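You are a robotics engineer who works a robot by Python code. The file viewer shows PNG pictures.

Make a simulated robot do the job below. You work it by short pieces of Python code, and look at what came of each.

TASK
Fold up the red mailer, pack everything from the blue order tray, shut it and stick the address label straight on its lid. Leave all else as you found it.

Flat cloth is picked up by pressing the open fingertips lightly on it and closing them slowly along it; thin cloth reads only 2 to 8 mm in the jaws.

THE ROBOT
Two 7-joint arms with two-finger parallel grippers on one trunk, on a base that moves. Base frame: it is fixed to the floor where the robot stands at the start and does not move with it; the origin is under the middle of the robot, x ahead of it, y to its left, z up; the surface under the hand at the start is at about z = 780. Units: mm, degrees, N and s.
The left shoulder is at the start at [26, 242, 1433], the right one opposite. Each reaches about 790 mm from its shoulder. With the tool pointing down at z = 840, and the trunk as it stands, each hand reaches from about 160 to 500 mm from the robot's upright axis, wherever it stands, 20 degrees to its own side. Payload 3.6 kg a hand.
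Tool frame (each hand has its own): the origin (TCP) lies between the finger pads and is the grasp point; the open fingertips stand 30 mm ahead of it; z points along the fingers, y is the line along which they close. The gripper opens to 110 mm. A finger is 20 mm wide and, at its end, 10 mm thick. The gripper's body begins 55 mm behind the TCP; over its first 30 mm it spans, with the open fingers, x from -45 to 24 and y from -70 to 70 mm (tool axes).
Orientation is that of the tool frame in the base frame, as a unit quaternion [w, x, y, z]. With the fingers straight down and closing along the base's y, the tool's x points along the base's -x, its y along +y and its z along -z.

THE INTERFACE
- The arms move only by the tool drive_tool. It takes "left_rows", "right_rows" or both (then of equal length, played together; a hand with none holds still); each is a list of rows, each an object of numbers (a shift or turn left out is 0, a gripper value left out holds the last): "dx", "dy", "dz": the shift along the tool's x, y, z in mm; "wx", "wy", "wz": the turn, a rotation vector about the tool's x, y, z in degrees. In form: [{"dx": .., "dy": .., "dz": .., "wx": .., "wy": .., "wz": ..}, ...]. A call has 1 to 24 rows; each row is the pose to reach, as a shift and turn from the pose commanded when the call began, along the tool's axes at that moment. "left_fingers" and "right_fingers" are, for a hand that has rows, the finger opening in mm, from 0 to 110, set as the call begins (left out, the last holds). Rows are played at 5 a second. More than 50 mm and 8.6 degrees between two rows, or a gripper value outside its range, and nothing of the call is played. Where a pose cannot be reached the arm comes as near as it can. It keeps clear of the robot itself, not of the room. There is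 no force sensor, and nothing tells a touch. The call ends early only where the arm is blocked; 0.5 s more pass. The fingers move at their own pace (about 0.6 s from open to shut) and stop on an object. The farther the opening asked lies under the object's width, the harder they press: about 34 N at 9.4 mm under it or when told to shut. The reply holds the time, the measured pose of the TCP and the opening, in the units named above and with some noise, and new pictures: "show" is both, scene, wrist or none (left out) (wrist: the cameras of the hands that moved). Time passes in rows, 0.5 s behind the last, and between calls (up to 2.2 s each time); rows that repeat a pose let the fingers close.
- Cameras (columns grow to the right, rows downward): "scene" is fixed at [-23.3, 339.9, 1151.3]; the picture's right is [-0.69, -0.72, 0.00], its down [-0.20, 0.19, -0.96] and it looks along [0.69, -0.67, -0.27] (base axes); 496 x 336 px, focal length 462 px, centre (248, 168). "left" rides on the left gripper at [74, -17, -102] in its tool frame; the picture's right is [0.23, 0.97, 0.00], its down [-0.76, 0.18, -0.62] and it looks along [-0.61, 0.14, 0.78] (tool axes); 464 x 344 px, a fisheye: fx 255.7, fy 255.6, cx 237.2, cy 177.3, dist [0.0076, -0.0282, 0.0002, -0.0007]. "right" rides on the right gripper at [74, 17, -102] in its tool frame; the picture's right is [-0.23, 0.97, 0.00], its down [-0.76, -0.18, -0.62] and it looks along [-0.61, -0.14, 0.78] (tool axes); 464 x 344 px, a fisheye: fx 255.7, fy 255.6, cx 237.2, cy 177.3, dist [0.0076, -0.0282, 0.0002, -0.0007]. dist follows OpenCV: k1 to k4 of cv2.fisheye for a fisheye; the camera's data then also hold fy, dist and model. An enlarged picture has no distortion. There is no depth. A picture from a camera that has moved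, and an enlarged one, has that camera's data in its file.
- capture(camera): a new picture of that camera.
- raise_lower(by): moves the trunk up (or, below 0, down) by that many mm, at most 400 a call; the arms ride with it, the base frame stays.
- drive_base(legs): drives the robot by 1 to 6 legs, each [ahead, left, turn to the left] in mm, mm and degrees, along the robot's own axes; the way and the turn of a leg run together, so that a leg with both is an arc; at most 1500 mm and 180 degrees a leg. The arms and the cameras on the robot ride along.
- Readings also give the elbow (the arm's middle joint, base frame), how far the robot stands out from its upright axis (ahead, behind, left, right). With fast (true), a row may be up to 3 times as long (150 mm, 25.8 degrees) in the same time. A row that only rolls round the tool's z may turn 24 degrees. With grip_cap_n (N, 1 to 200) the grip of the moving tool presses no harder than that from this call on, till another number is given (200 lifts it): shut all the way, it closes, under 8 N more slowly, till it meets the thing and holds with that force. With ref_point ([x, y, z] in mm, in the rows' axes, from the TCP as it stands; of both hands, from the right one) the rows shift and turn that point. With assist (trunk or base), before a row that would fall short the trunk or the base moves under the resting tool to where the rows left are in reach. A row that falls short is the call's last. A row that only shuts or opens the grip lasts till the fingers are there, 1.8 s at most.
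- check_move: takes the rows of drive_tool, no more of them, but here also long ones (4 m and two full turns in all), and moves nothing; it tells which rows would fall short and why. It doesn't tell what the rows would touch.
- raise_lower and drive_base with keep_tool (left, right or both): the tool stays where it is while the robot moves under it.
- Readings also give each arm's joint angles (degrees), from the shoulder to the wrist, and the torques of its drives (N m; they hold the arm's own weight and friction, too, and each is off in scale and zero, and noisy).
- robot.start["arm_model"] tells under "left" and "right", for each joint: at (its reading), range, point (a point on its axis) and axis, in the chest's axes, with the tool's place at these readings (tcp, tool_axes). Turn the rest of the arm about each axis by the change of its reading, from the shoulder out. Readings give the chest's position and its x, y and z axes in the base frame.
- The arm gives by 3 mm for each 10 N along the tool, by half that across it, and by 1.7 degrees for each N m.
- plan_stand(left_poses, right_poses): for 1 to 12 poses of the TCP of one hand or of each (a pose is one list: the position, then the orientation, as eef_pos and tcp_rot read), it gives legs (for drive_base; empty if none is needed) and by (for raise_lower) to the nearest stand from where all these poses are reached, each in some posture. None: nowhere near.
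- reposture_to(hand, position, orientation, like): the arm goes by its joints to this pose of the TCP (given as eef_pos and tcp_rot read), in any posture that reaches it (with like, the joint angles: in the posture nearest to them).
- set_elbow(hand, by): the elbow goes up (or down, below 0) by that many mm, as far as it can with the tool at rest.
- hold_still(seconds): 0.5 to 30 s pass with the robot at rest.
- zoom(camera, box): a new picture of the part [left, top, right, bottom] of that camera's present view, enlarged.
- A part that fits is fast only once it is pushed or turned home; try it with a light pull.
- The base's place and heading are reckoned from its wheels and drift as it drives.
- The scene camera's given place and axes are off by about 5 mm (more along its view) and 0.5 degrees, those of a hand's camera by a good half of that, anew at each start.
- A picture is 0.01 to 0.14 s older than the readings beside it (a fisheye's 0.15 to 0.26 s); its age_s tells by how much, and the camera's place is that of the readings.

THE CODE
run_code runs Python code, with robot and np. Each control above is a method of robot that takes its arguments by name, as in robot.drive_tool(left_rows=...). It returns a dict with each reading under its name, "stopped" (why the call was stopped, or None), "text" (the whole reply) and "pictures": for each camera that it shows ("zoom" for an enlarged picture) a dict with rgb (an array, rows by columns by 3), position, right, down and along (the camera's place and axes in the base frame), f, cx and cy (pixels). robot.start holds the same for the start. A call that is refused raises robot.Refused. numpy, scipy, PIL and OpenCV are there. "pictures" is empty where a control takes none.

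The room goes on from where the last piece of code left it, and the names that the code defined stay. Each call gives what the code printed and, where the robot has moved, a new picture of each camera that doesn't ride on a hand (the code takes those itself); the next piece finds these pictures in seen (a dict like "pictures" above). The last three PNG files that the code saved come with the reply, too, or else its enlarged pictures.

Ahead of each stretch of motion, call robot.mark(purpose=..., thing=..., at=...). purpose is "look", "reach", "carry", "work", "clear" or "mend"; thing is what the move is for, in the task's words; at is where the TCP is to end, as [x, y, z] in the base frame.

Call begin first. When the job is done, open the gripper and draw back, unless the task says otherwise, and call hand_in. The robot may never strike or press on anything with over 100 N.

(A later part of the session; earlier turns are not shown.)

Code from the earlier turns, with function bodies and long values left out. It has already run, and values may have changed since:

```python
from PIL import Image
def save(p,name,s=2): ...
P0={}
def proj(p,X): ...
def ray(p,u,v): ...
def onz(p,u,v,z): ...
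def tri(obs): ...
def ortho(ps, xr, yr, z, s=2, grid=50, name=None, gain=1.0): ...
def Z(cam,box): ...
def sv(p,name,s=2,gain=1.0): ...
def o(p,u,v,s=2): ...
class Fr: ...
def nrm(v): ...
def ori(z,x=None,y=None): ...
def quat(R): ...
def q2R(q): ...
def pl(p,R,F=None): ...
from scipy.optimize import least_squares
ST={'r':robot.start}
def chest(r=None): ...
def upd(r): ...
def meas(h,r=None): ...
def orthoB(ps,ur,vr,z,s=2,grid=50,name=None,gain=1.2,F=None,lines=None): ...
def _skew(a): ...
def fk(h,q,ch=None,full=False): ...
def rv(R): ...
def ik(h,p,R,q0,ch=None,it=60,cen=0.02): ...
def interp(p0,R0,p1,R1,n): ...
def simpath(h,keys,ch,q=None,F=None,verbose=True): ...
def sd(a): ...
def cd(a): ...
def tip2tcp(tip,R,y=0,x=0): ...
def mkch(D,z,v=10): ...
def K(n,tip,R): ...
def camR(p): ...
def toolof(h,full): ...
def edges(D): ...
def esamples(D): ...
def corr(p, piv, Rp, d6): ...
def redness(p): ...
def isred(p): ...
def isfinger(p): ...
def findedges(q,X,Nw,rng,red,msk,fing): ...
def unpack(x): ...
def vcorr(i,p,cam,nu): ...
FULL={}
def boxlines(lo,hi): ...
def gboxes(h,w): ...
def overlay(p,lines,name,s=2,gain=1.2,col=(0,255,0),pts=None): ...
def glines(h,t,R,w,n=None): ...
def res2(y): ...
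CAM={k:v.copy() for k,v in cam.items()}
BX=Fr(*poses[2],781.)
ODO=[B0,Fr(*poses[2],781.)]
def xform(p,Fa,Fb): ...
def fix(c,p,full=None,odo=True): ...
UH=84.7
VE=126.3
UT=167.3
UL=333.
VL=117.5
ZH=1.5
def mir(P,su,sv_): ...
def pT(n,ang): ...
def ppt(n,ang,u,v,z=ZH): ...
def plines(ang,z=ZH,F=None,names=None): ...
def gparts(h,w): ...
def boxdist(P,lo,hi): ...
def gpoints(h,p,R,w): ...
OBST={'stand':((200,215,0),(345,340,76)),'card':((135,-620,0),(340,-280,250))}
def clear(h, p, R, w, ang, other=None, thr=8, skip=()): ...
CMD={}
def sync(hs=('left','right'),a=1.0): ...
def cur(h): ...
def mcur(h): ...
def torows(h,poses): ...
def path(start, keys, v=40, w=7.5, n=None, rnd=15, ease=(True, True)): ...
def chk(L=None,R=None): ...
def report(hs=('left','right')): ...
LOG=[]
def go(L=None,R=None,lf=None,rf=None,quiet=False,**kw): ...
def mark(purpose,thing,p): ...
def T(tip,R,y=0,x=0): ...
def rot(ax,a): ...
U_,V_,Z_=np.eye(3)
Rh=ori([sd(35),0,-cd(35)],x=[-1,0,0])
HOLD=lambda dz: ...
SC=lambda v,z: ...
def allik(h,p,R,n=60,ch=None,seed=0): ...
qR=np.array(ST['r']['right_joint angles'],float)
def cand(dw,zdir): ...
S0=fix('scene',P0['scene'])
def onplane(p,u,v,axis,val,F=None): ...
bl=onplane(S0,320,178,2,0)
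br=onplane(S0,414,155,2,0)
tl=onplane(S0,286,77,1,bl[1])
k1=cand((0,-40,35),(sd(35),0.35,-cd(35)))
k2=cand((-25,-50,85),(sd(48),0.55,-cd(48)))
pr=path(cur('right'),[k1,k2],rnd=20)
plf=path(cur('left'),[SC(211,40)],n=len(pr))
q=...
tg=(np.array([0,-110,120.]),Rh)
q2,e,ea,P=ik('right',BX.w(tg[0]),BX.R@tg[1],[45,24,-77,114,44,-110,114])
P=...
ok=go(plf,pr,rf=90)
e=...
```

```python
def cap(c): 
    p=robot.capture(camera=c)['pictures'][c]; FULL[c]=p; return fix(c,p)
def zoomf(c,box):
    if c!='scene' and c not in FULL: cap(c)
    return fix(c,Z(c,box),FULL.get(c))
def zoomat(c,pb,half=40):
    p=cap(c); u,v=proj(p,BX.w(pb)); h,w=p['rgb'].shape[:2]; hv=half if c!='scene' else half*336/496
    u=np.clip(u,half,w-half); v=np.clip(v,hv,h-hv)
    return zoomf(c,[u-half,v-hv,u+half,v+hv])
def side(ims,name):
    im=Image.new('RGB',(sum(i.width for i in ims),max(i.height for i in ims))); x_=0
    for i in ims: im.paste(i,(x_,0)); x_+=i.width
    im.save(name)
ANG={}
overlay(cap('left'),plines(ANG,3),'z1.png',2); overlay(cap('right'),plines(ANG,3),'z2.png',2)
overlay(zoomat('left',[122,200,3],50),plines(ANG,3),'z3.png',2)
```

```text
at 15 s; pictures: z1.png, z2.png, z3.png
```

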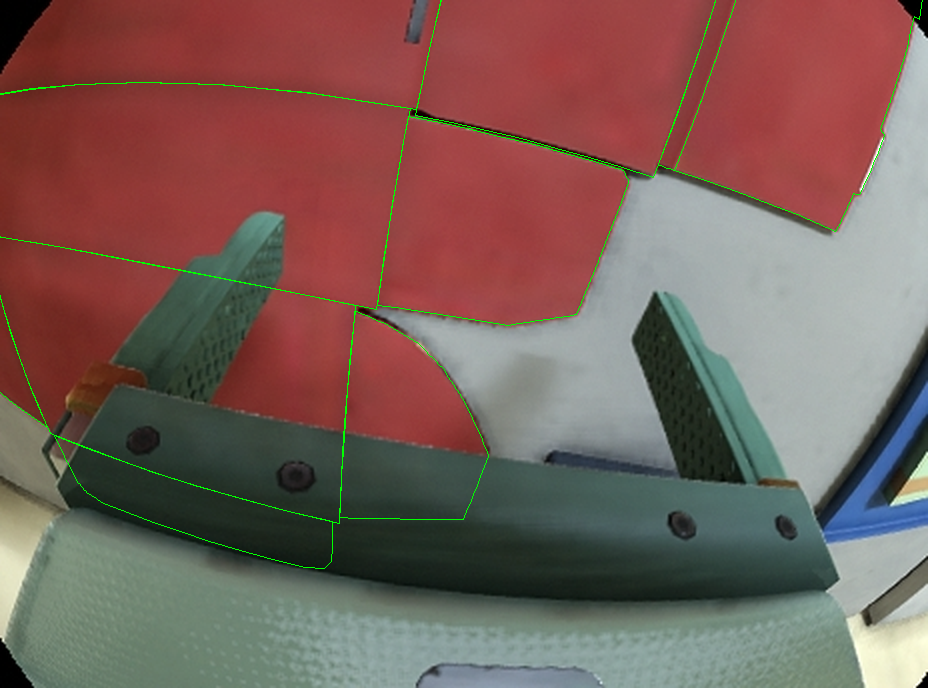

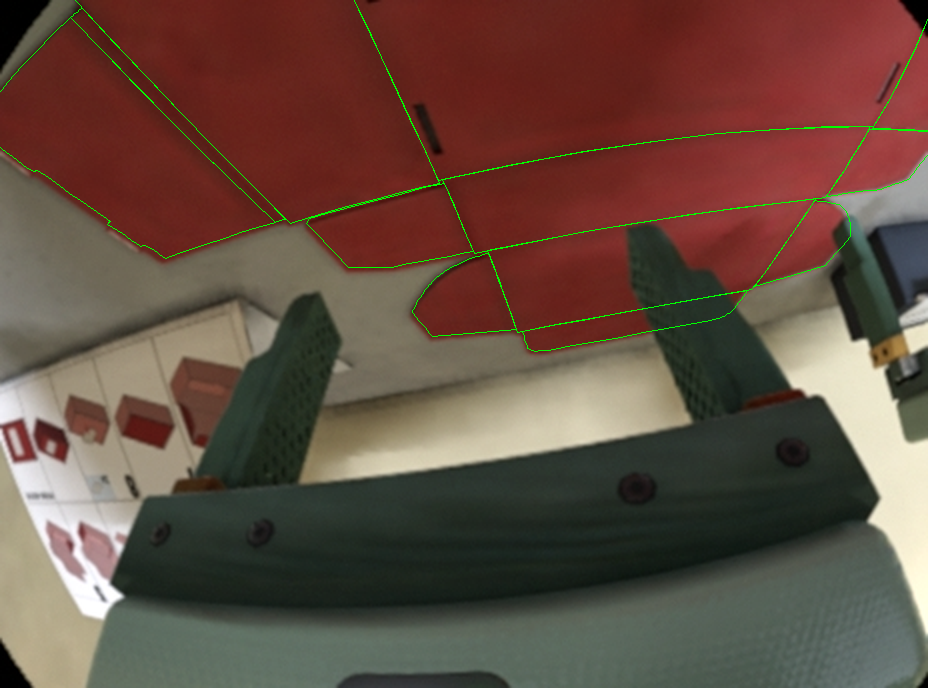

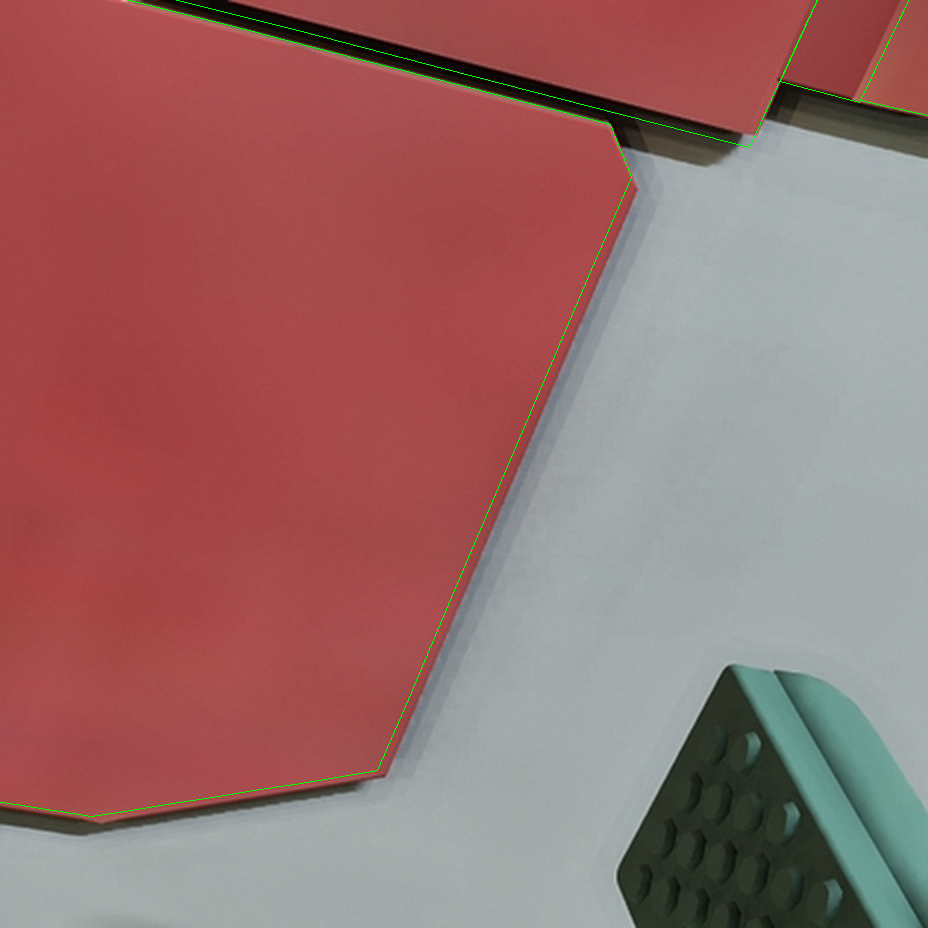

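```python
pr=path(cur('right'),[HOLD(25),HOLD(5)],rnd=20,ease=(True,False),v=32)+[HOLD(0),HOLD(-3),HOLD(-5)]
plf=path(cur('left'),[SC(210.5,4)],n=len(pr)-3,ease=(True,False))+[SC(210.5,1),SC(210.5,-1),SC(210.5,-2)]
r=chk(plf,pr)
if r['every row is in reach'] if 'every row is in reach' in r else False or 'every row' in r['text']:
    pass
if 'every row is in reach' in r['text']:
    go(plf,pr)
    for h,yy,xx in (('left',55,0),('right',0,10)):
        p,R=mcur(h); print(h,'tip',p+R@np.array([xx,yy,30]))
```

```text
every row is in reach
t 16.9 ["left joints allow a turn about the tool's z of: [240.0, -100.0]", "right joints allow a turn about the tool's z of: [110.0, -330.0]"]
left tcp [121.9 154.7  30.8] err [-0.1 -2.2  0.4] rot [0.2 0.  0. ] w 109.9 q [72, 23, -87, 66, 99, -87, 70] elb [-92. 341. 307.] tau [15.4, 0.07, 4.53, 0.82, -0.27, 0.18, 0.0]
right tcp [ -0.6 -57.7  32.3] err [0.5 0.3 4. ] rot [ 0.  -0.2 -0.4] w 90.1 q [42, 24, -78, 110, 38, -105, 112] elb [-184. -339.  189.] tau [6.94, 0.23, 2.26, 2.16, 0.44, 0.31, 0.06]
left tip [121.9 208.4  -1.4]
right tip [  8.5 -57.7   2. ]
at 17 s; pictures: scene
```

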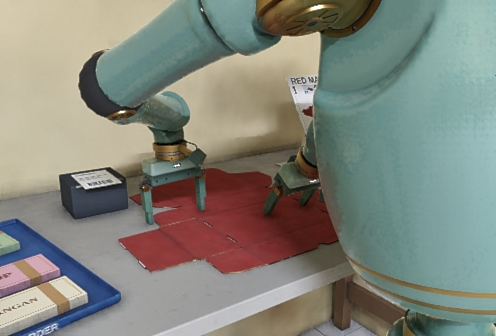

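```python
a=overlay(zoomat('left',[122,206,2],30),plines(ANG,3),None,1.5)
b=overlay(zoomat('scene',[122,206,5],25),[],None,1.8,1.4)
side([a,b],'z1.png')
```

```text
at 17 s; pictures: z1.png
```

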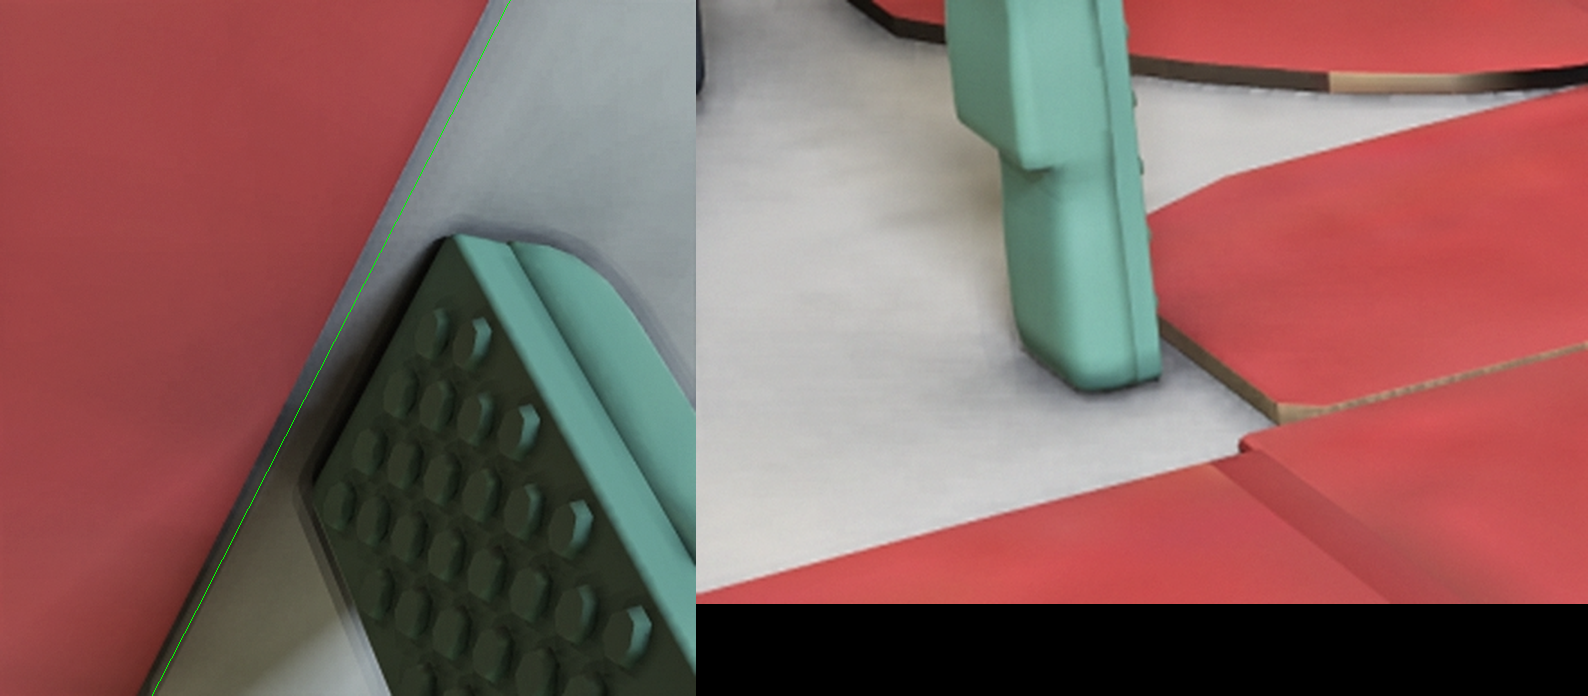

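```python
def earpt(th,d): return (126.3+(79.2-d)*cd(th),0.3+(79.2-d)*sd(th)-1.5*cd(th))
rows=[SC(207,-1.9),SC(204.5,-1.8),SC(202.8,-1.7)]+[SC(*earpt(th,2.7+th/50)) for th in (1,3.5,7,12,18,24,31,38,45,50)]
mark('work','red mailer',rows[-1][0])
go(rows)
def look(ang=None,cams=('left',),s=2):
    ims=[overlay(cap(c),plines(ang) if ang is not None else [],None,1.6,1.25) for c in cams]
    side(ims,'w.png')
look({'eBL':50},('left','right'))
overlay(zoomat('scene',[122,170,40],55),plines({'eBL':50}),'z1.png',2,1.3)
```

```text
t 19.8 ["left joints allow a turn about the tool's z of: [250.0, -100.0]"]
left tcp [122.5 119.6  89.4] err [ 0.5 -1.6 -0.1] rot [ 0.1  0.1 -0.1] w 110.0 q [78, 21, -87, 71, 104, -94, 79] elb [-77. 329. 333.] tau [17.63, 0.17, 6.16, 1.64, 0.02, 0.13, -0.02]
right tcp [ -0.3 -57.7  32.3] err [0.7 0.3 4. ] rot [ 0.  -0.3 -0.7] w 90.2 q [42, 24, -78, 110, 38, -105, 112] elb [-184. -337.  191.] tau [7.45, 0.84, 1.85, 2.85, 0.57, 0.49, -0.03]
at 20 s; pictures: scene, w.png, z1.png
```

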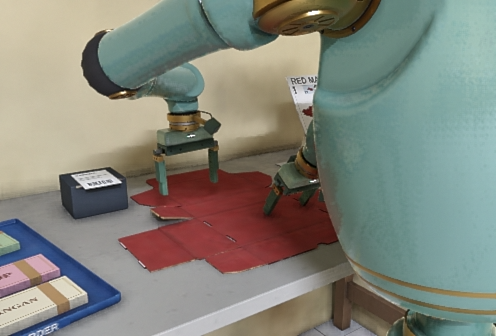

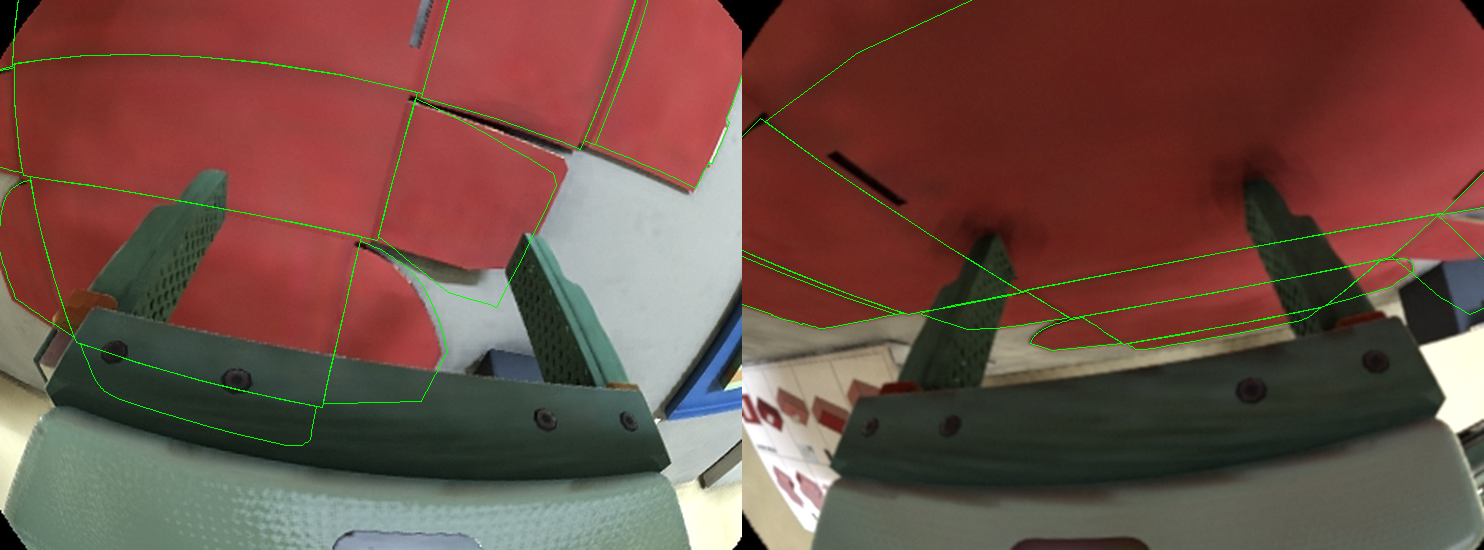

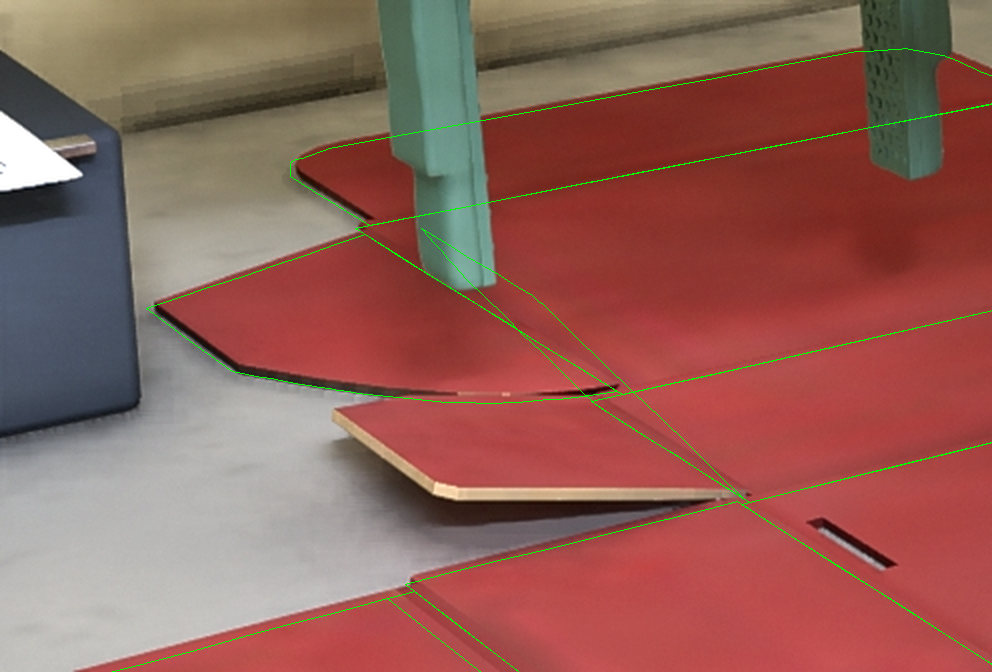

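```python
def flat_samples(names):
    D=np.array([299.6,213.2,205.4,126.3,119.6,124.1,167.3,86.7,81.3,78.4,27.5,61.8,87.6,164.8,161.4,149.2])
    P,T_,N=esamples(D); keep=[]
    for p in P:
        u,v=p[:2]; sL='L' if v>0 else 'R'
        if abs(v)>215: n='i'+sL
        elif abs(u)<70: n='floor'
        elif abs(v)>127: n='e'+('B' if u>0 else 'F')+sL
        else: n='F'
        keep.append(n in names)
    return P[keep],N[keep]
def fitpose(pics,names,apply=True,rngs=(5,2.5,1.5)):
    global BX
    P,N=flat_samples(names); x=np.array([BX.o[0],BX.o[1],BX.yaw]); zt=BX.o[2]+3
    pre=[(redness(p),isred(p),isfinger(p)) for p in pics]
    for rng in rngs:
        F=Fr(*x,zt); ob=[]
        for p,pr_ in zip(pics,pre):
            ok,uv=findedges(p,F.w(P),N@F.R.T,rng,*pr_)
            if ok.sum(): ob.append((np.where(ok)[0],np.array([onz(p,a,b,zt) for a,b in uv[ok]])))
        def rs(x):
            F=Fr(*x,zt); return np.concatenate([((F.l(X)-P[ix])*N[ix]).sum(1) for ix,X in ob])
        s=least_squares(rs,x,loss='soft_l1',f_scale=0.5); x=s.x
    F=Fr(*x,BX.o[2]); print('n',[len(o_[0]) for o_ in ob],'med',np.median(np.abs(rs(x))).round(2),'shift',BX.l(F.o)[:2].round(2),'dyaw',round(F.yaw-BX.yaw,2))
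    if apply: BX=F
    return F
def tiles(c,size=130):
    p=cap(c)
    if c=='scene': return [zoomf(c,[x_,y_,x_+100,y_+68]) for x_ in (105,175,245) for y_ in (165,215)]
    return [zoomf(c,[x_,y_,x_+size,y_+size]) for x_ in (0,110,220,464-size) for y_ in (0,110)]
ALLF=['iL','iR','floor','F','eFL','eFR','eBR']
tl_=tiles('left'); ts_=tiles('scene'); tr_=tiles('right')
for t_ in (tl_,tr_,ts_): fitpose(t_,ALLF,False)
def fitang(obs,free,ang0,pose=False):
    # obs: (picture,u,v,panel,(pu,pv,pz))
    def rs(x):
        a=dict(ang0); a.update(zip(free,x)); F=BX
        if pose: F=Fr(*(BX.w([x[-3],x[-2],0])[:2]),BX.yaw+x[-1],BX.o[2])
        out=[]
        for p,u,v,n,pt in obs:
            X=F.w(ppt(n,a,*pt)); d=ray(p,u,v); e=X-p['position']; out+=list(e-d*(e@d))
        return np.array(out)
    s=least_squares(rs,[ang0.get(k,0) for k in free]+([0,0,0] if pose else [])); print(dict(zip(free+['du','dv','dyaw'],s.x.round(1).tolist())),'res',np.linalg.norm(s.fun.reshape(-1,3),axis=1).round(1))
    return s.x
```

```text
n [8, 4, 11, 32, 15] med 0.17 shift [ 2.7 -1.7] dyaw -0.04
n [12, 29, 4, 9, 3, 10] med 0.23 shift [-1.   0.8] dyaw -0.0
n [6, 39, 12, 51, 19, 29] med 0.18 shift [ 0.8 -0.4] dyaw -0.21
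at 20 s; pictures: 169_zoom.png, 170_zoom.png, 171_zoom.png
```

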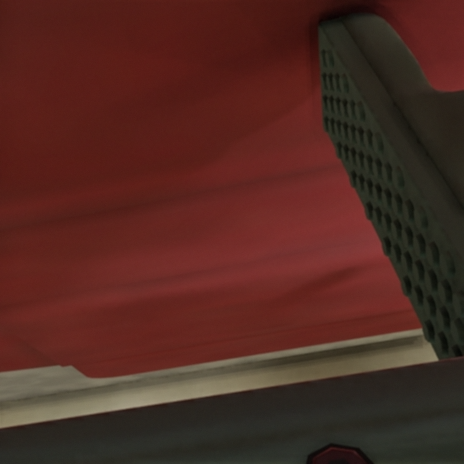

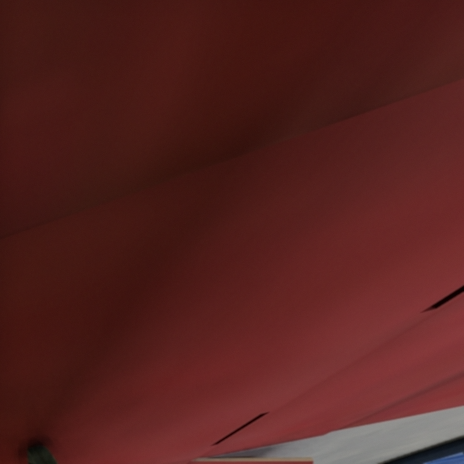

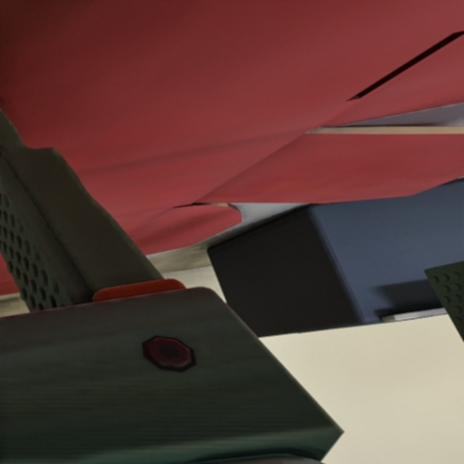

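```python
USECMD={'left':True,'right':False}
def fix(c,p,full=None,odo=True):
    if c=='scene':
        q=corr(p,P0['scene']['position'],camR(P0['scene']),CAM[c]); return xform(q,*ODO) if odo else q
    t,R=toolof(c,full if full is not None else p); q=corr(p,p['position'],R,CAM[c])
    if USECMD[c]:
        t2,R2=CMD[c]; q['position']=t2+R2@R.T@(q['position']-t)
        for k in ('right','down','along'): q[k]=R2@R.T@q[k]
    return q
fitpose(tiles('left'),ALLF,False)
fitpose(ts_,ALLF,True)
z=zoomat('scene',[122,170,40],55)
fitang([(z,335/2,408/2,'eBL',(149.2,205.2,3)),(z,436/2,484/2,'eBL',(91,205.2,3))],['eBL'],{'eBL':15})
overlay(z,plines({'eBL':14},3),'z1.png',2,1.3)
```

```text
n [11, 4, 11, 31, 15] med 0.29 shift [ 1.7 -0.5] dyaw 0.13
n [6, 39, 12, 51, 19, 29] med 0.18 shift [ 0.8 -0.4] dyaw -0.21
{'eBL': 13.4} res [0.5 0.2]
at 20 s; pictures: z1.png
```

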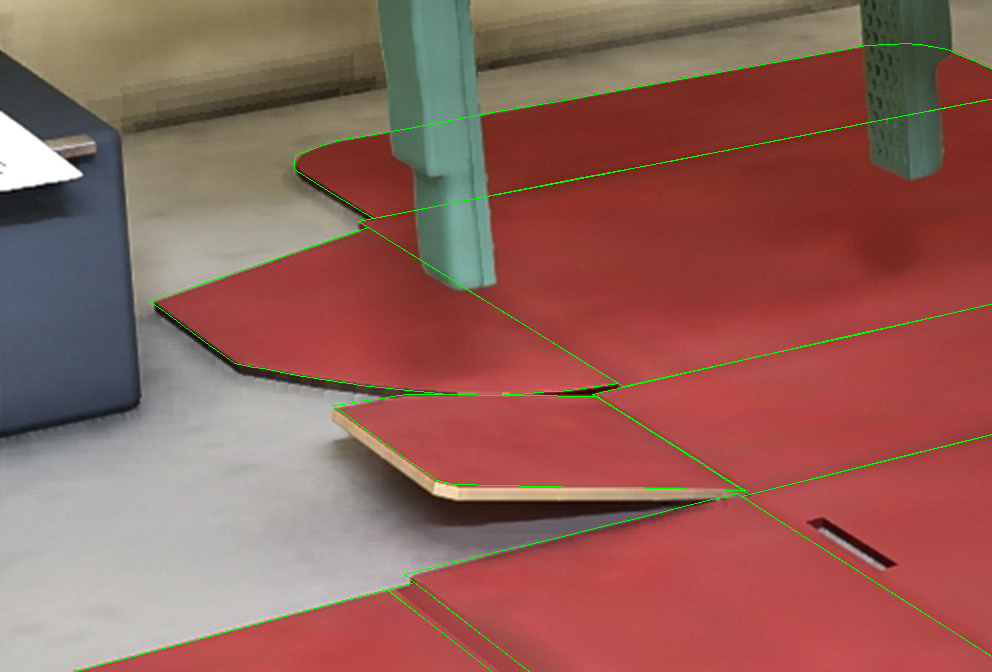

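```python
def fork(ang,n,a,r,gam,s=1,su=1,off=0):
    # tool straddles ear n; tips a mm from the ear's crease, r mm from the wall's crease
    R,t=pT(n,ang); e1=R@np.array([0,s,0.]); e2=R@np.array([su,0,0.]); nn=R@Z_
    z=-(cd(gam)*e1+sd(gam)*e2); Rt=ori(z,y=-s*nn)
    tip=R@np.array([su*(UH+r),s*(VE+a),ZH-0.8+off])+t
    return T(tip,Rt)
def sched(th):
    be=np.interp(th,[0,20,85,130],[45,45,0,0]); ga=np.interp(th,[0,15,75,130],[-8,-6,33,38]); r=np.interp(th,[0,15,75,130],[52,52,48,46]); a=np.interp(th,[0,75],[22,22])
    ang={'B':th,'eBL':be}; return ang,fork(ang,'eBL',a,r,ga)
hold=('right',*HOLD(-1),90)
q=np.array(ST['r']['left_joint angles'])
for th in range(0,131,10):
    ang,ps=sched(th); q,e,ea,P=ik('left',BX.w(ps[0]),BX.R@ps[1],q,it=150)
    print(th,ps[0].round(),round(e,1),q.round(),clear('left',*ps,5,ang,other=hold,thr=10),clear('right',*hold[1:],ang,skip=('f+','f-')))
```

```text
0 [133. 163.  37.] 0.0 [ 54.  33. -61.  64. 119. -65.  27.] {('f+', 'eBL'): 1.8, ('f-', 'eBL'): 0.2, ('f+', 'table'): 6.7} {}
10 [126. 163.  45.] 0.0 [ 49.  36. -57.  73. 112. -58.  23.] {('f+', 'eBL'): 1.8, ('f-', 'eBL'): 0.2} {}
20 [120. 164.  53.] 0.0 [ 46.  38. -54.  78. 107. -54.  18.] {('f+', 'eBL'): 1.8, ('f-', 'eBL'): 0.2} {}
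30 [115. 168.  55.] 0.0 [ 42.  36. -46.  74. 117. -60.   1.] {('f+', 'eBL'): 1.8, ('f-', 'eBL'): 0.2} {}
40 [111. 171.  57.] 0.0 [ 39.  32. -39.  69. 123. -71. -11.] {('f+', 'eBL'): 1.8, ('f-', 'eBL'): 0.2} {}
50 [107. 173.  59.] 0.0 [ 39.  28. -32.  64. 125. -83. -21.] {('f+', 'eBL'): 1.8, ('f-', 'eBL'): 0.2} {}
60 [103. 174.  61.] 0.0 [ 40.  25. -27.  61. 124. -93. -28.] {('f+', 'eBL'): 1.8, ('f-', 'eBL'): 0.2} {}
70 [ 99. 174.  64.] 0.0 [  41.   24.  -25.   61.  122. -100.  -35.] {('f+', 'eBL'): 1.8, ('f-', 'eBL'): 0.2} {}
80 [ 94. 173.  65.] 0.0 [  40.   23.  -23.   63.  120. -103.  -44.] {('f+', 'eBL'): 1.8, ('f-', 'eBL'): 0.2} {}
90 [ 86. 173.  66.] 0.0 [  36.   23.  -20.   70.  116. -101.  -52.] {('f+', 'eBL'): 1.8, ('f-', 'eBL'): 0.2} {}
100 [ 74. 173.  65.] 0.0 [ 29.  24. -16.  79. 110. -95. -59.] {('f+', 'eBL'): 1.8, ('f-', 'eBL'): 0.2} {}
110 [ 63. 173.  62.] 0.0 [ 23.  23. -12.  86. 104. -89. -68.] {('f+', 'eBL'): 1.8, ('f-', 'eBL'): 0.2} {}
120 [ 53. 172.  58.] 0.0 [ 16.  21.  -8.  92.  99. -83. -79.] {('f+', 'eBL'): 1.8, ('f-', 'eBL'): 0.2} {}
130 [ 44. 172.  51.] 0.0 [ 11.  18.  -5.  95.  96. -77. -92.] {('f+', 'eBL'): 1.8, ('f-', 'eBL'): 0.2, ('cam', 'iL'): 7.2, ('cam', 'table'): 8.2} {('ring', 'lid'): -3.1, ('wrist', 'lid'): -5.6, ('plug', 'lid'): -8.5, ('wrist', 'flap'): -9.3}
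at 20 s; pictures: none, as the robot has not moved
```

```python
ang,f0=sched(0); Rf0=f0[1]
kA0=T([128,224,34],Rf0,y=13); kA=T([128,214,11],Rf0,y=13); kB=T([130,195,11],Rf0,y=13)
kC=fork(ang,'eBL',60,52+38*np.tan(np.radians(-8)),-8)
print(kC[0]+kC[1]@[0,13,30])
p1=path(cur('left'),[kA0,kA],rnd=14,ease=(True,False),v=30); p2=path(kA,[kB,kC],v=11,rnd=8,ease=(False,True))
for ps in p1: print(ps[0].round(),clear('left',*ps,26,{'eBL':13.4},thr=6))
r=chk(p1+p2)
if 'every row is in reach' in r['text']:
    mark('reach','red mailer',f0[0])
    go(p1+p2,lf=26)
    overlay(zoomat('scene',[122,170,40],55),plines({'eBL':37},3,names=['eBL']),'z1.png',2,1.3)
    look({'eBL':37})
```

```text
[131.4 178.5  34.2]
[121. 128.  88.] {}
[121. 141.  85.] {}
[122. 159.  81.] {}
[122. 177.  77.] {}
[123. 195.  73.] {}
[123. 213.  69.] {}
[124. 231.  65.] {}
[124. 226.  41.] {('f+', 'table'): 2.9}
every row is in reach
t 23.1 ["left joints allow a turn about the tool's z of: [210.0, -170.0]"]
left tcp [127.5 188.1  64.4] err [ 0.3 -2.2  0. ] rot [ 0.2  0.1 -0.3] w 26.2 q [56, 38, -62, 69, 122, -67, 30] elb [-162.  420.  266.] tau [15.3, 2.74, 5.81, 3.42, 0.76, 0.56, -0.03]
right tcp [ -1.  -57.3  32.2] err [0.7 0.3 3.9] rot [-0.1 -0.3 -0.4] w 90.2 q [42, 24, -78, 110, 38, -105, 112] elb [-185. -334.  191.] tau [6.8, -0.26, 1.47, 3.19, 0.83, 0.67, 0.01]
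at 23 s; pictures: scene, z1.png, w.png
```

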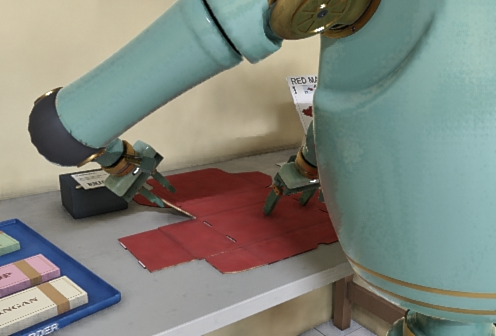

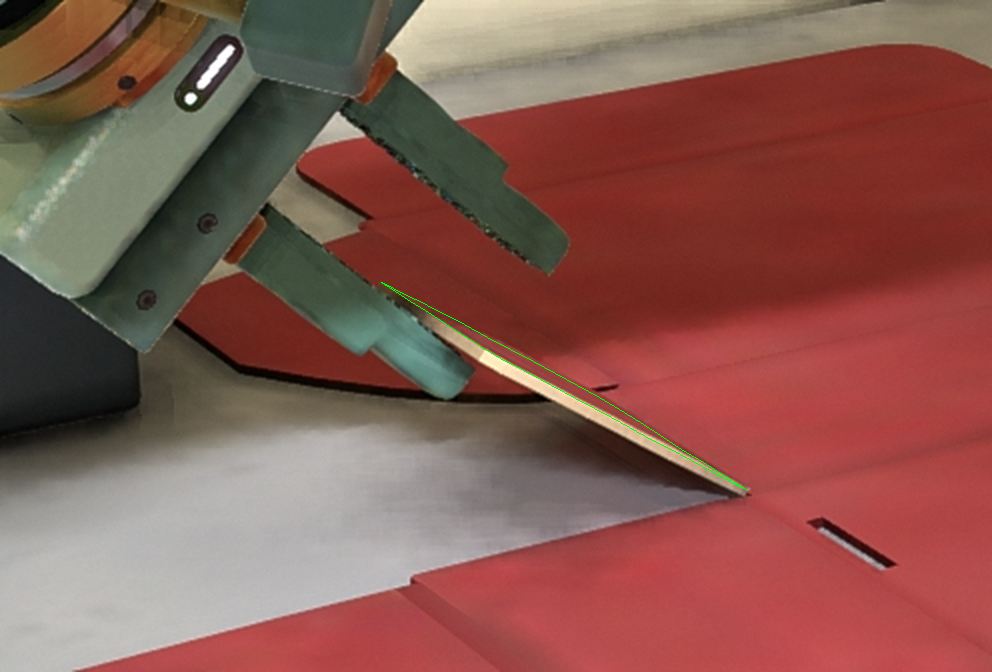

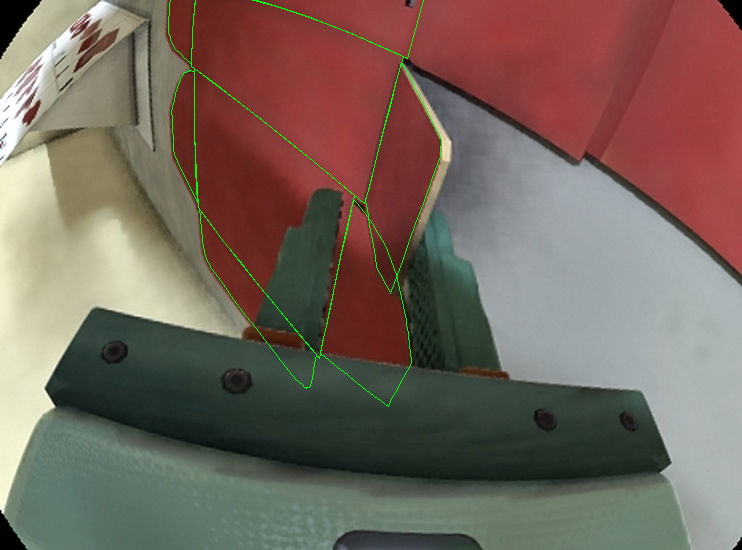

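```python
rows=[kC]+path(kC,[f0],v=14,ease=(True,True))+[sched(th)[1] for th in (2,5,9,14,19,24,29,34,39,44,49,54,58,60)]
def steps(start,rows):
    P=[start]+rows; return max(np.linalg.norm(a[0]-b[0]) for a,b in zip(P[:-1],P[1:])),max(np.degrees(np.linalg.norm(rv(a[1].T@b[1]))) for a,b in zip(P[:-1],P[1:]))
print(steps(cur('left'),rows),len(rows))
r=chk(rows)
if 'every row is in reach' in r['text']:
    mark('work','red mailer',rows[-1][0])
    go(rows,lf=6)
    overlay(zoomat('scene',[122,60,80],110),plines(sched(60)[0]),'z1.png',2,1.3)
    look(sched(60)[0],('left','right'))
```

```text
(np.float64(12.378531534099206), np.float64(5.8929806348065386)) 20
every row is in reach
t 27.8 ["left joints allow a turn about the tool's z of: [150.0, -220.0]"]
left tcp [106.1 177.7  61.6] err [3.1 3.8 0.4] rot [ 0.7 -0.2  1.2] w 9.4 q [46, 33, -45, 62, 134, -80, -35] elb [-182.  398.  229.] tau [14.43, -2.29, 2.62, 8.28, 2.3, -0.75, -0.2]
right tcp [ -1.5 -57.7  32.7] err [ 0.1 -0.1  4.4] rot [ 0.  -0.3 -0.4] w 89.1 q [42, 24, -78, 110, 38, -105, 112] elb [-184. -337.  189.] tau [7.57, -0.9, 1.5, 2.98, 0.62, 1.1, -0.15]
at 28 s; pictures: scene, z1.png, w.png
```

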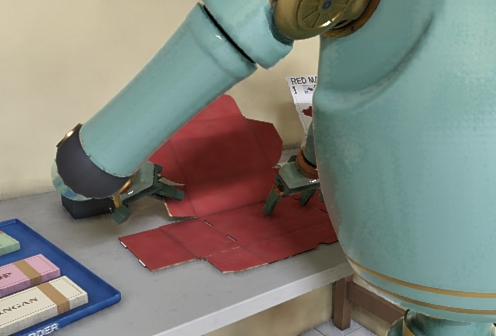

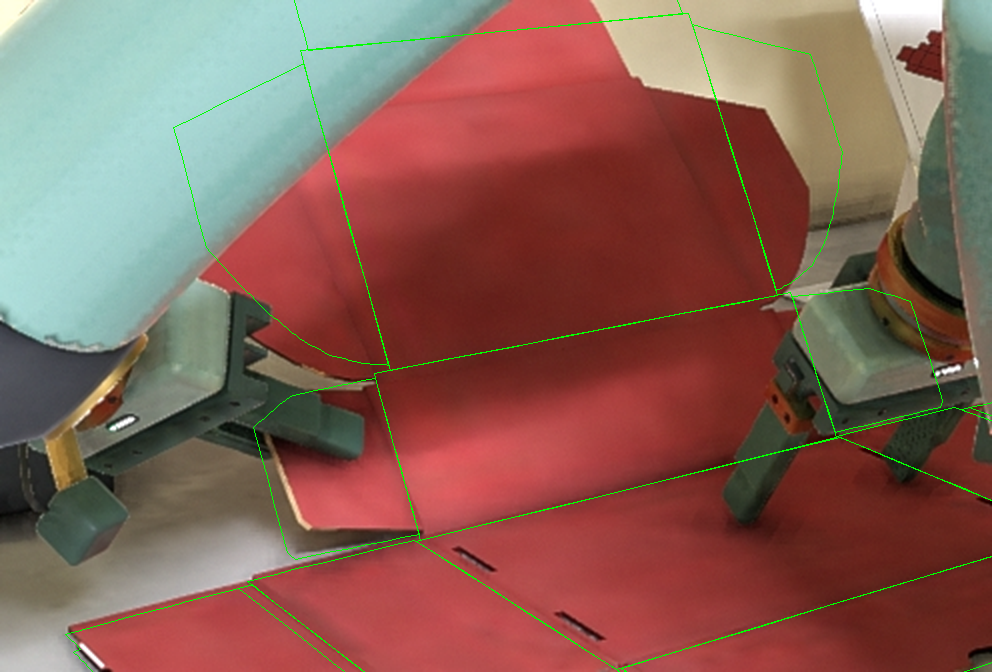

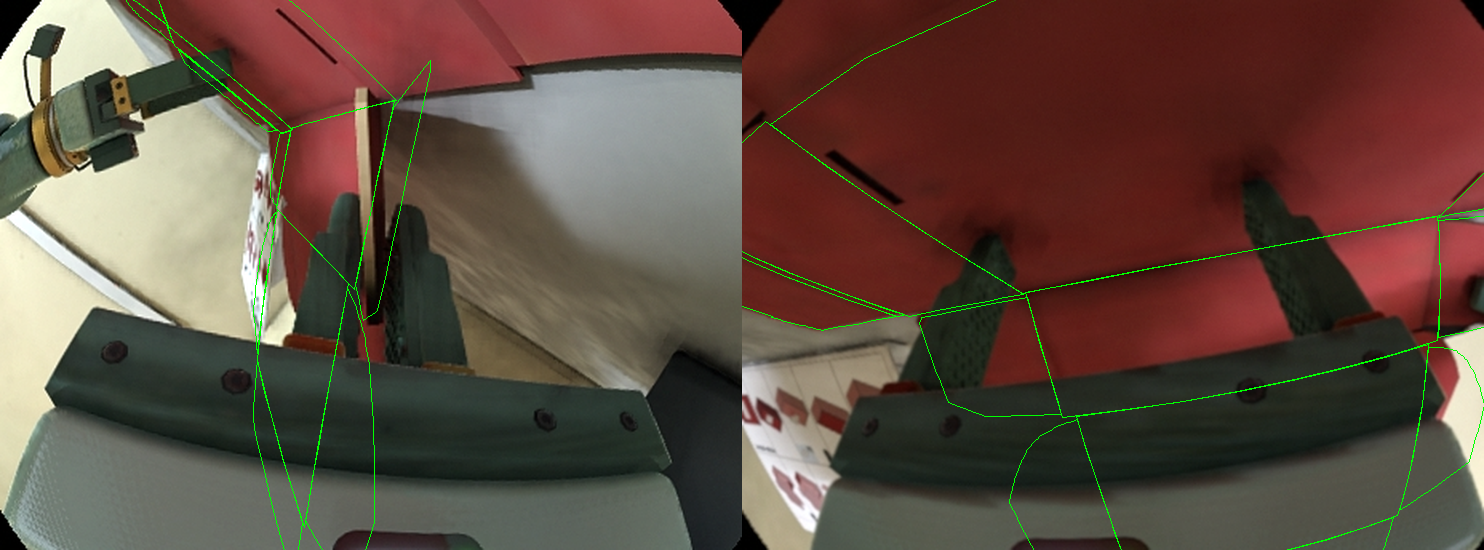

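```python
USECMD['left']=False
z=zoomat('scene',[122,60,80],110); zw=cap('left')
x_=fitang([(z,366/2,386/2,'B',(UT,VE,3)),(z,640/2,78/2,'lid',(UL,-VL,3)),(z,766/2,108/2,'wR',(301,-191.5,3)),(z,809/2,188/2,'wR',(241,-191.5,3)),(z,303/2,523/2,'eBL',(91,205.2,3)),(z,267/2,434/2,'eBL',(149.2,205.2,3)),(z,419/2,532/2,'floor',(UH,VE,3))],['B','lid','eBL','wR'],{'B':50,'eBL':28},pose=True)
a_=dict(zip(['B','lid','eBL','wR'],x_))
print(clear('left',*mcur('left'),9.4,a_,thr=10))
overlay(zoomat('scene',[140,170,60],45),plines(a_,3),'z1.png',2,1.5)
overlay(zoomat('left',[120,160,45],80),[],'z2.png',2,1.5)
# wrench from torques: gravity model fitted on the free-air readings so far
def jac(h,r):
    p,R,P,A=fk(h,r[h+'_joint angles'],chest(r),True); return np.hstack([np.cross(A,p-P)/1000,A])
for r in LOG: print(r['time'],r['left_joint torques'],r['right_joint torques'])
```

```text
{'B': 46.5, 'lid': -4.3, 'eBL': 23.9, 'wR': -1.2, 'du': -2.0, 'dv': -1.8, 'dyaw': -0.1} res [0.8 0.5 1.  0.8 3.6 8.6 4.4]
{('f+', 'eBL'): -1.8, ('f-', 'eBL'): 3.5}
9.8 [17.69, -0.19, 5.65, 1.3, 0.0, 0.0, 0.0] [13.92, 1.15, -3.97, 4.59, 0.72, 0.26, 0.07]
16.9 [15.4, 0.07, 4.53, 0.82, -0.27, 0.18, 0.0] [6.94, 0.23, 2.26, 2.16, 0.44, 0.31, 0.06]
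19.8 [17.63, 0.17, 6.16, 1.64, 0.02, 0.13, -0.02] [7.45, 0.84, 1.85, 2.85, 0.57, 0.49, -0.03]
23.1 [15.3, 2.74, 5.81, 3.42, 0.76, 0.56, -0.03] [6.8, -0.26, 1.47, 3.19, 0.83, 0.67, 0.01]
27.8 [14.43, -2.29, 2.62, 8.28, 2.3, -0.75, -0.2] [7.57, -0.9, 1.5, 2.98, 0.62, 1.1, -0.15]
at 28 s; pictures: z1.png, z2.png
```

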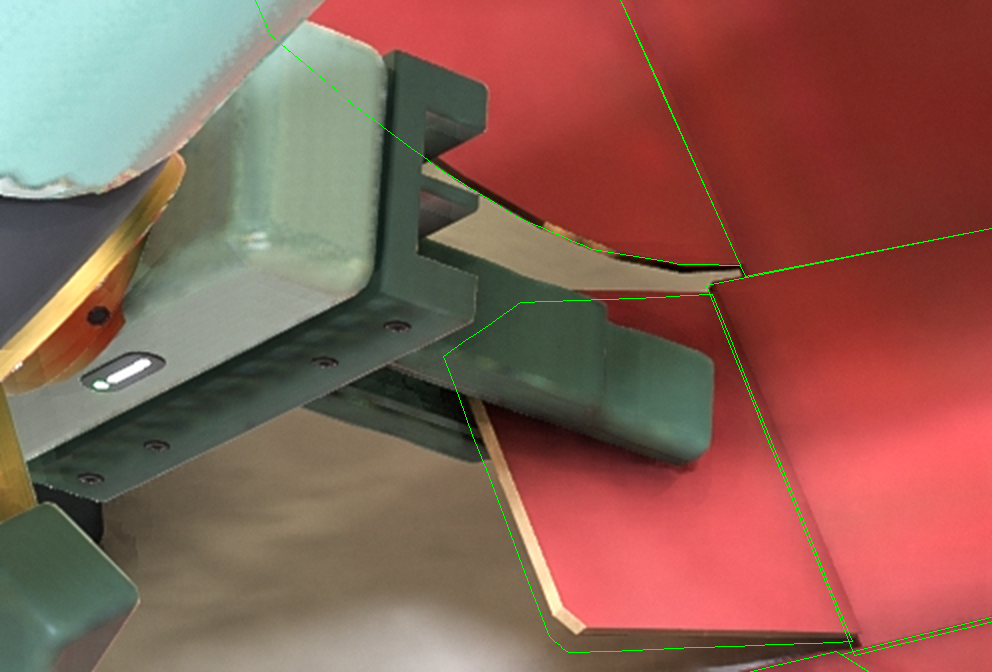

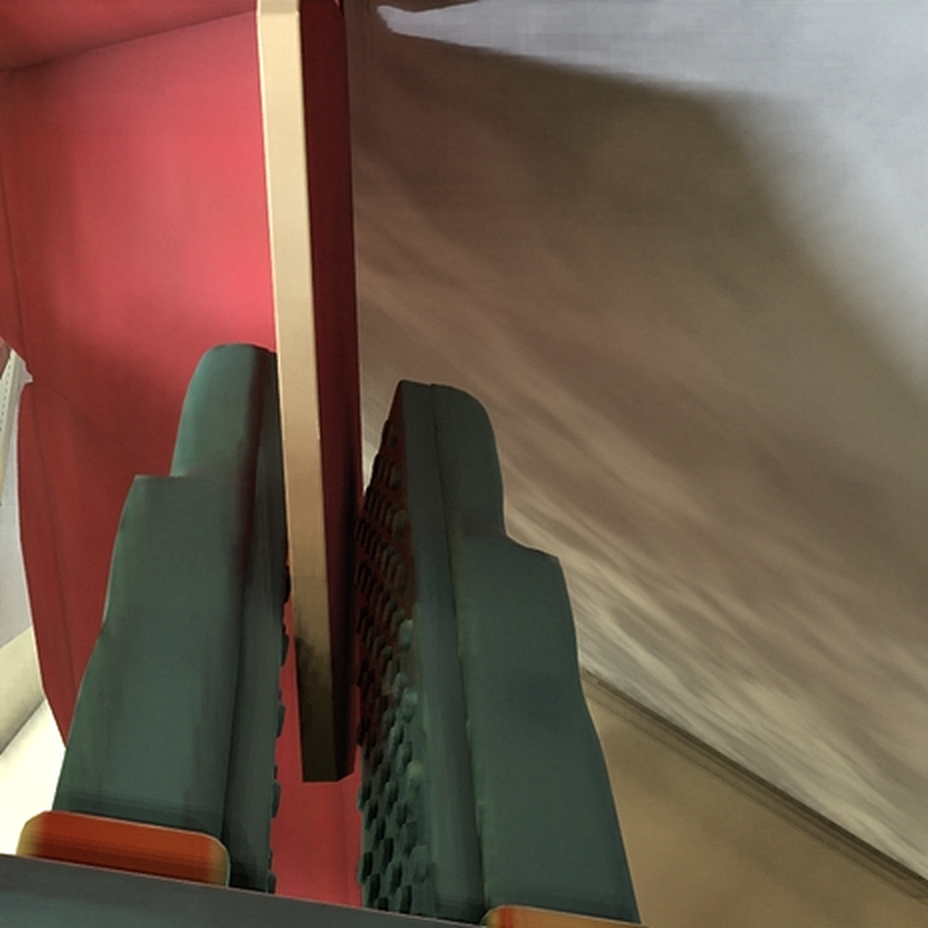

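```python
def fork2(ang,n,a,r,gam,w,db=0,s=1,su=1,face=1):
    # the rear (face=1) pad's tip lies on the back of ear n; the tool is turned by db about the ear's crease
    R,t=pT(n,ang); a2=dict(ang); a2[n]=ang.get(n,0)+db; R2,_=pT(n,a2)
    e1=R2@np.array([0,s,0.]); e2=R2@np.array([su,0,0.]); nn=R2@Z_
    Rt=ori(-(cd(gam)*e1+sd(gam)*e2),y=-s*nn)
    tip=R@np.array([su*(UH+r),s*(VE+a),ZH-0.8-1.5*face])+t
    return T(tip,Rt,y=s*face*w/2)
def sched2(th):
    be=np.interp(th,[48,85,130],[27,0,0]); ga=np.interp(th,[48,65,90,120],[22,25,28,31]); r=np.interp(th,[48,62,130],[52,62,62]); a=np.interp(th,[48,62],[22,8]); db=np.interp(th,[48,85],[-6,-9])
    ang={'B':th,'eBL':be}; return ang,fork2(ang,'eBL',a,r,ga,14,db)
print(cur('left')[0],mcur('left')[0],np.degrees(rv(cur('left')[1].T@sched2(52)[1][1])))
q=np.array(ST['r']['left_joint angles'])
for th in (50,55,60,70,80,90,100,110,115,120):
    ang,ps=sched2(th); q,e,ea,P=ik('left',BX.w(ps[0]),BX.R@ps[1],q,it=150)
    print(th,ps[0].round(),round(e,1),q.round(),clear('left',*ps,14,ang,other=hold,thr=12),clear('right',*hold[1:],ang,skip=('f+','f-'),thr=15))
```

```text
[103.  173.9  61.2] [106.1 177.7  61.6] [ 2.6  1.9 -7.2]
50 [109. 169.  66.] 0.0 [ 46.  27. -37.  57. 130. -91. -21.] {('f+', 'eBL'): 0.6, ('f-', 'eBL'): 4.2} {}
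55 [110. 166.  68.] 0.0 [ 44.  23. -29.  55. 128. -98. -24.] {('f+', 'B'): 9.8, ('f+', 'eBL'): 0.5, ('f-', 'eBL'): 4.0} {}
60 [110. 162.  71.] 0.0 [  44.   20.  -23.   53.  126. -104.  -28.] {('f+', 'B'): 4.8, ('f+', 'eBL'): 0.4, ('f-', 'eBL'): 3.9} {}
70 [103. 161.  75.] 0.0 [  44.   17.  -18.   51.  126. -112.  -38.] {('f+', 'B'): 2.6, ('f-', 'B'): 11.9, ('f+', 'eBL'): 0.5, ('f-', 'eBL'): 3.4} {}
80 [ 95. 162.  76.] 0.0 [  44.   16.  -16.   52.  126. -118.  -47.] {('f+', 'B'): 2.4, ('f-', 'B'): 12.0, ('f+', 'eBL'): 0.5, ('f-', 'eBL'): 2.9} {}
90 [ 84. 162.  78.] 0.0 [  40.   17.  -15.   60.  123. -117.  -54.] {('f+', 'B'): 2.2, ('f-', 'B'): 12.0, ('f+', 'eBL'): 0.5, ('f-', 'eBL'): 2.7} {}
100 [ 71. 161.  77.] 0.0 [  33.   19.  -13.   72.  118. -110.  -61.] {('f+', 'B'): 2.1, ('f-', 'B'): 11.9, ('f+', 'eBL'): 0.5, ('f-', 'eBL'): 2.8, ('plug', 'wL'): 11.0} {}
110 [ 58. 161.  74.] 0.0 [  27.   19.  -10.   81.  112. -104.  -69.] {('f+', 'B'): 1.9, ('f-', 'B'): 11.9, ('f+', 'eBL'): 0.5, ('f-', 'eBL'): 3.1, ('plug', 'wL'): 9.1} {}
115 [ 52. 161.  71.] 0.0 [  24.   19.   -9.   85.  109. -101.  -74.] {('f+', 'B'): 1.9, ('f-', 'B'): 11.9, ('f+', 'eBL'): 0.5, ('f-', 'eBL'): 3.1, ('plug', 'wL'): 8.2} {}
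120 [ 45. 161.  68.] 0.0 [ 20.  19.  -8.  88. 107. -98. -79.] {('f+', 'B'): 1.8, ('f-', 'B'): 11.8, ('f+', 'eBL'): 0.5, ('f-', 'eBL'): 3.1, ('f+', 'wL'): 11.9, ('plug', 'wL'): 7.2} {}
at 28 s; pictures: none, as the robot has not moved
```

```python
rows=path(cur('left'),[sched2(50)[1]],w=6,ease=(True,False))+[sched2(th)[1] for th in (53,57,62,68,74,80,86,90)]
print(steps(cur('left'),rows),len(rows))
r=chk(rows)
if 'every row is in reach' in r['text']:
    mark('work','red mailer',rows[-1][0])
    go(rows,lf=14)
    z=zoomat('scene',[100,60,90],110); overlay(z,plines(sched2(90)[0],3),'z1.png',2,1.3)
    look(sched2(90)[0],('left','right'))
```

```text
(np.float64(5.501601378094663), np.float64(7.780868358874255)) 11
every row is in reach
t 30.4 ["left joints allow a turn about the tool's z of: [120.0, -250.0]"]
left tcp [ 86.1 170.3  76.3] err [ 1.9  8.7 -1.3] rot [ 0.8 -0.2  1.7] w 17.5 q [47, 30, -41, 60, 136, -96, -64] elb [-172.  385.  228.] tau [15.92, -6.82, 2.76, 11.02, 4.19, 0.17, -0.3]
right tcp [ -0.7 -60.4  35.9] err [ 0.9 -2.8  7.6] rot [ 0.9 -0.7 -0. ] w 88.3 q [42, 25, -77, 111, 38, -104, 112] elb [-183. -342.  195.] tau [4.46, -2.87, -0.48, 2.06, 1.73, 2.07, -0.3]
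at 30 s; pictures: scene, z1.png, w.png
```

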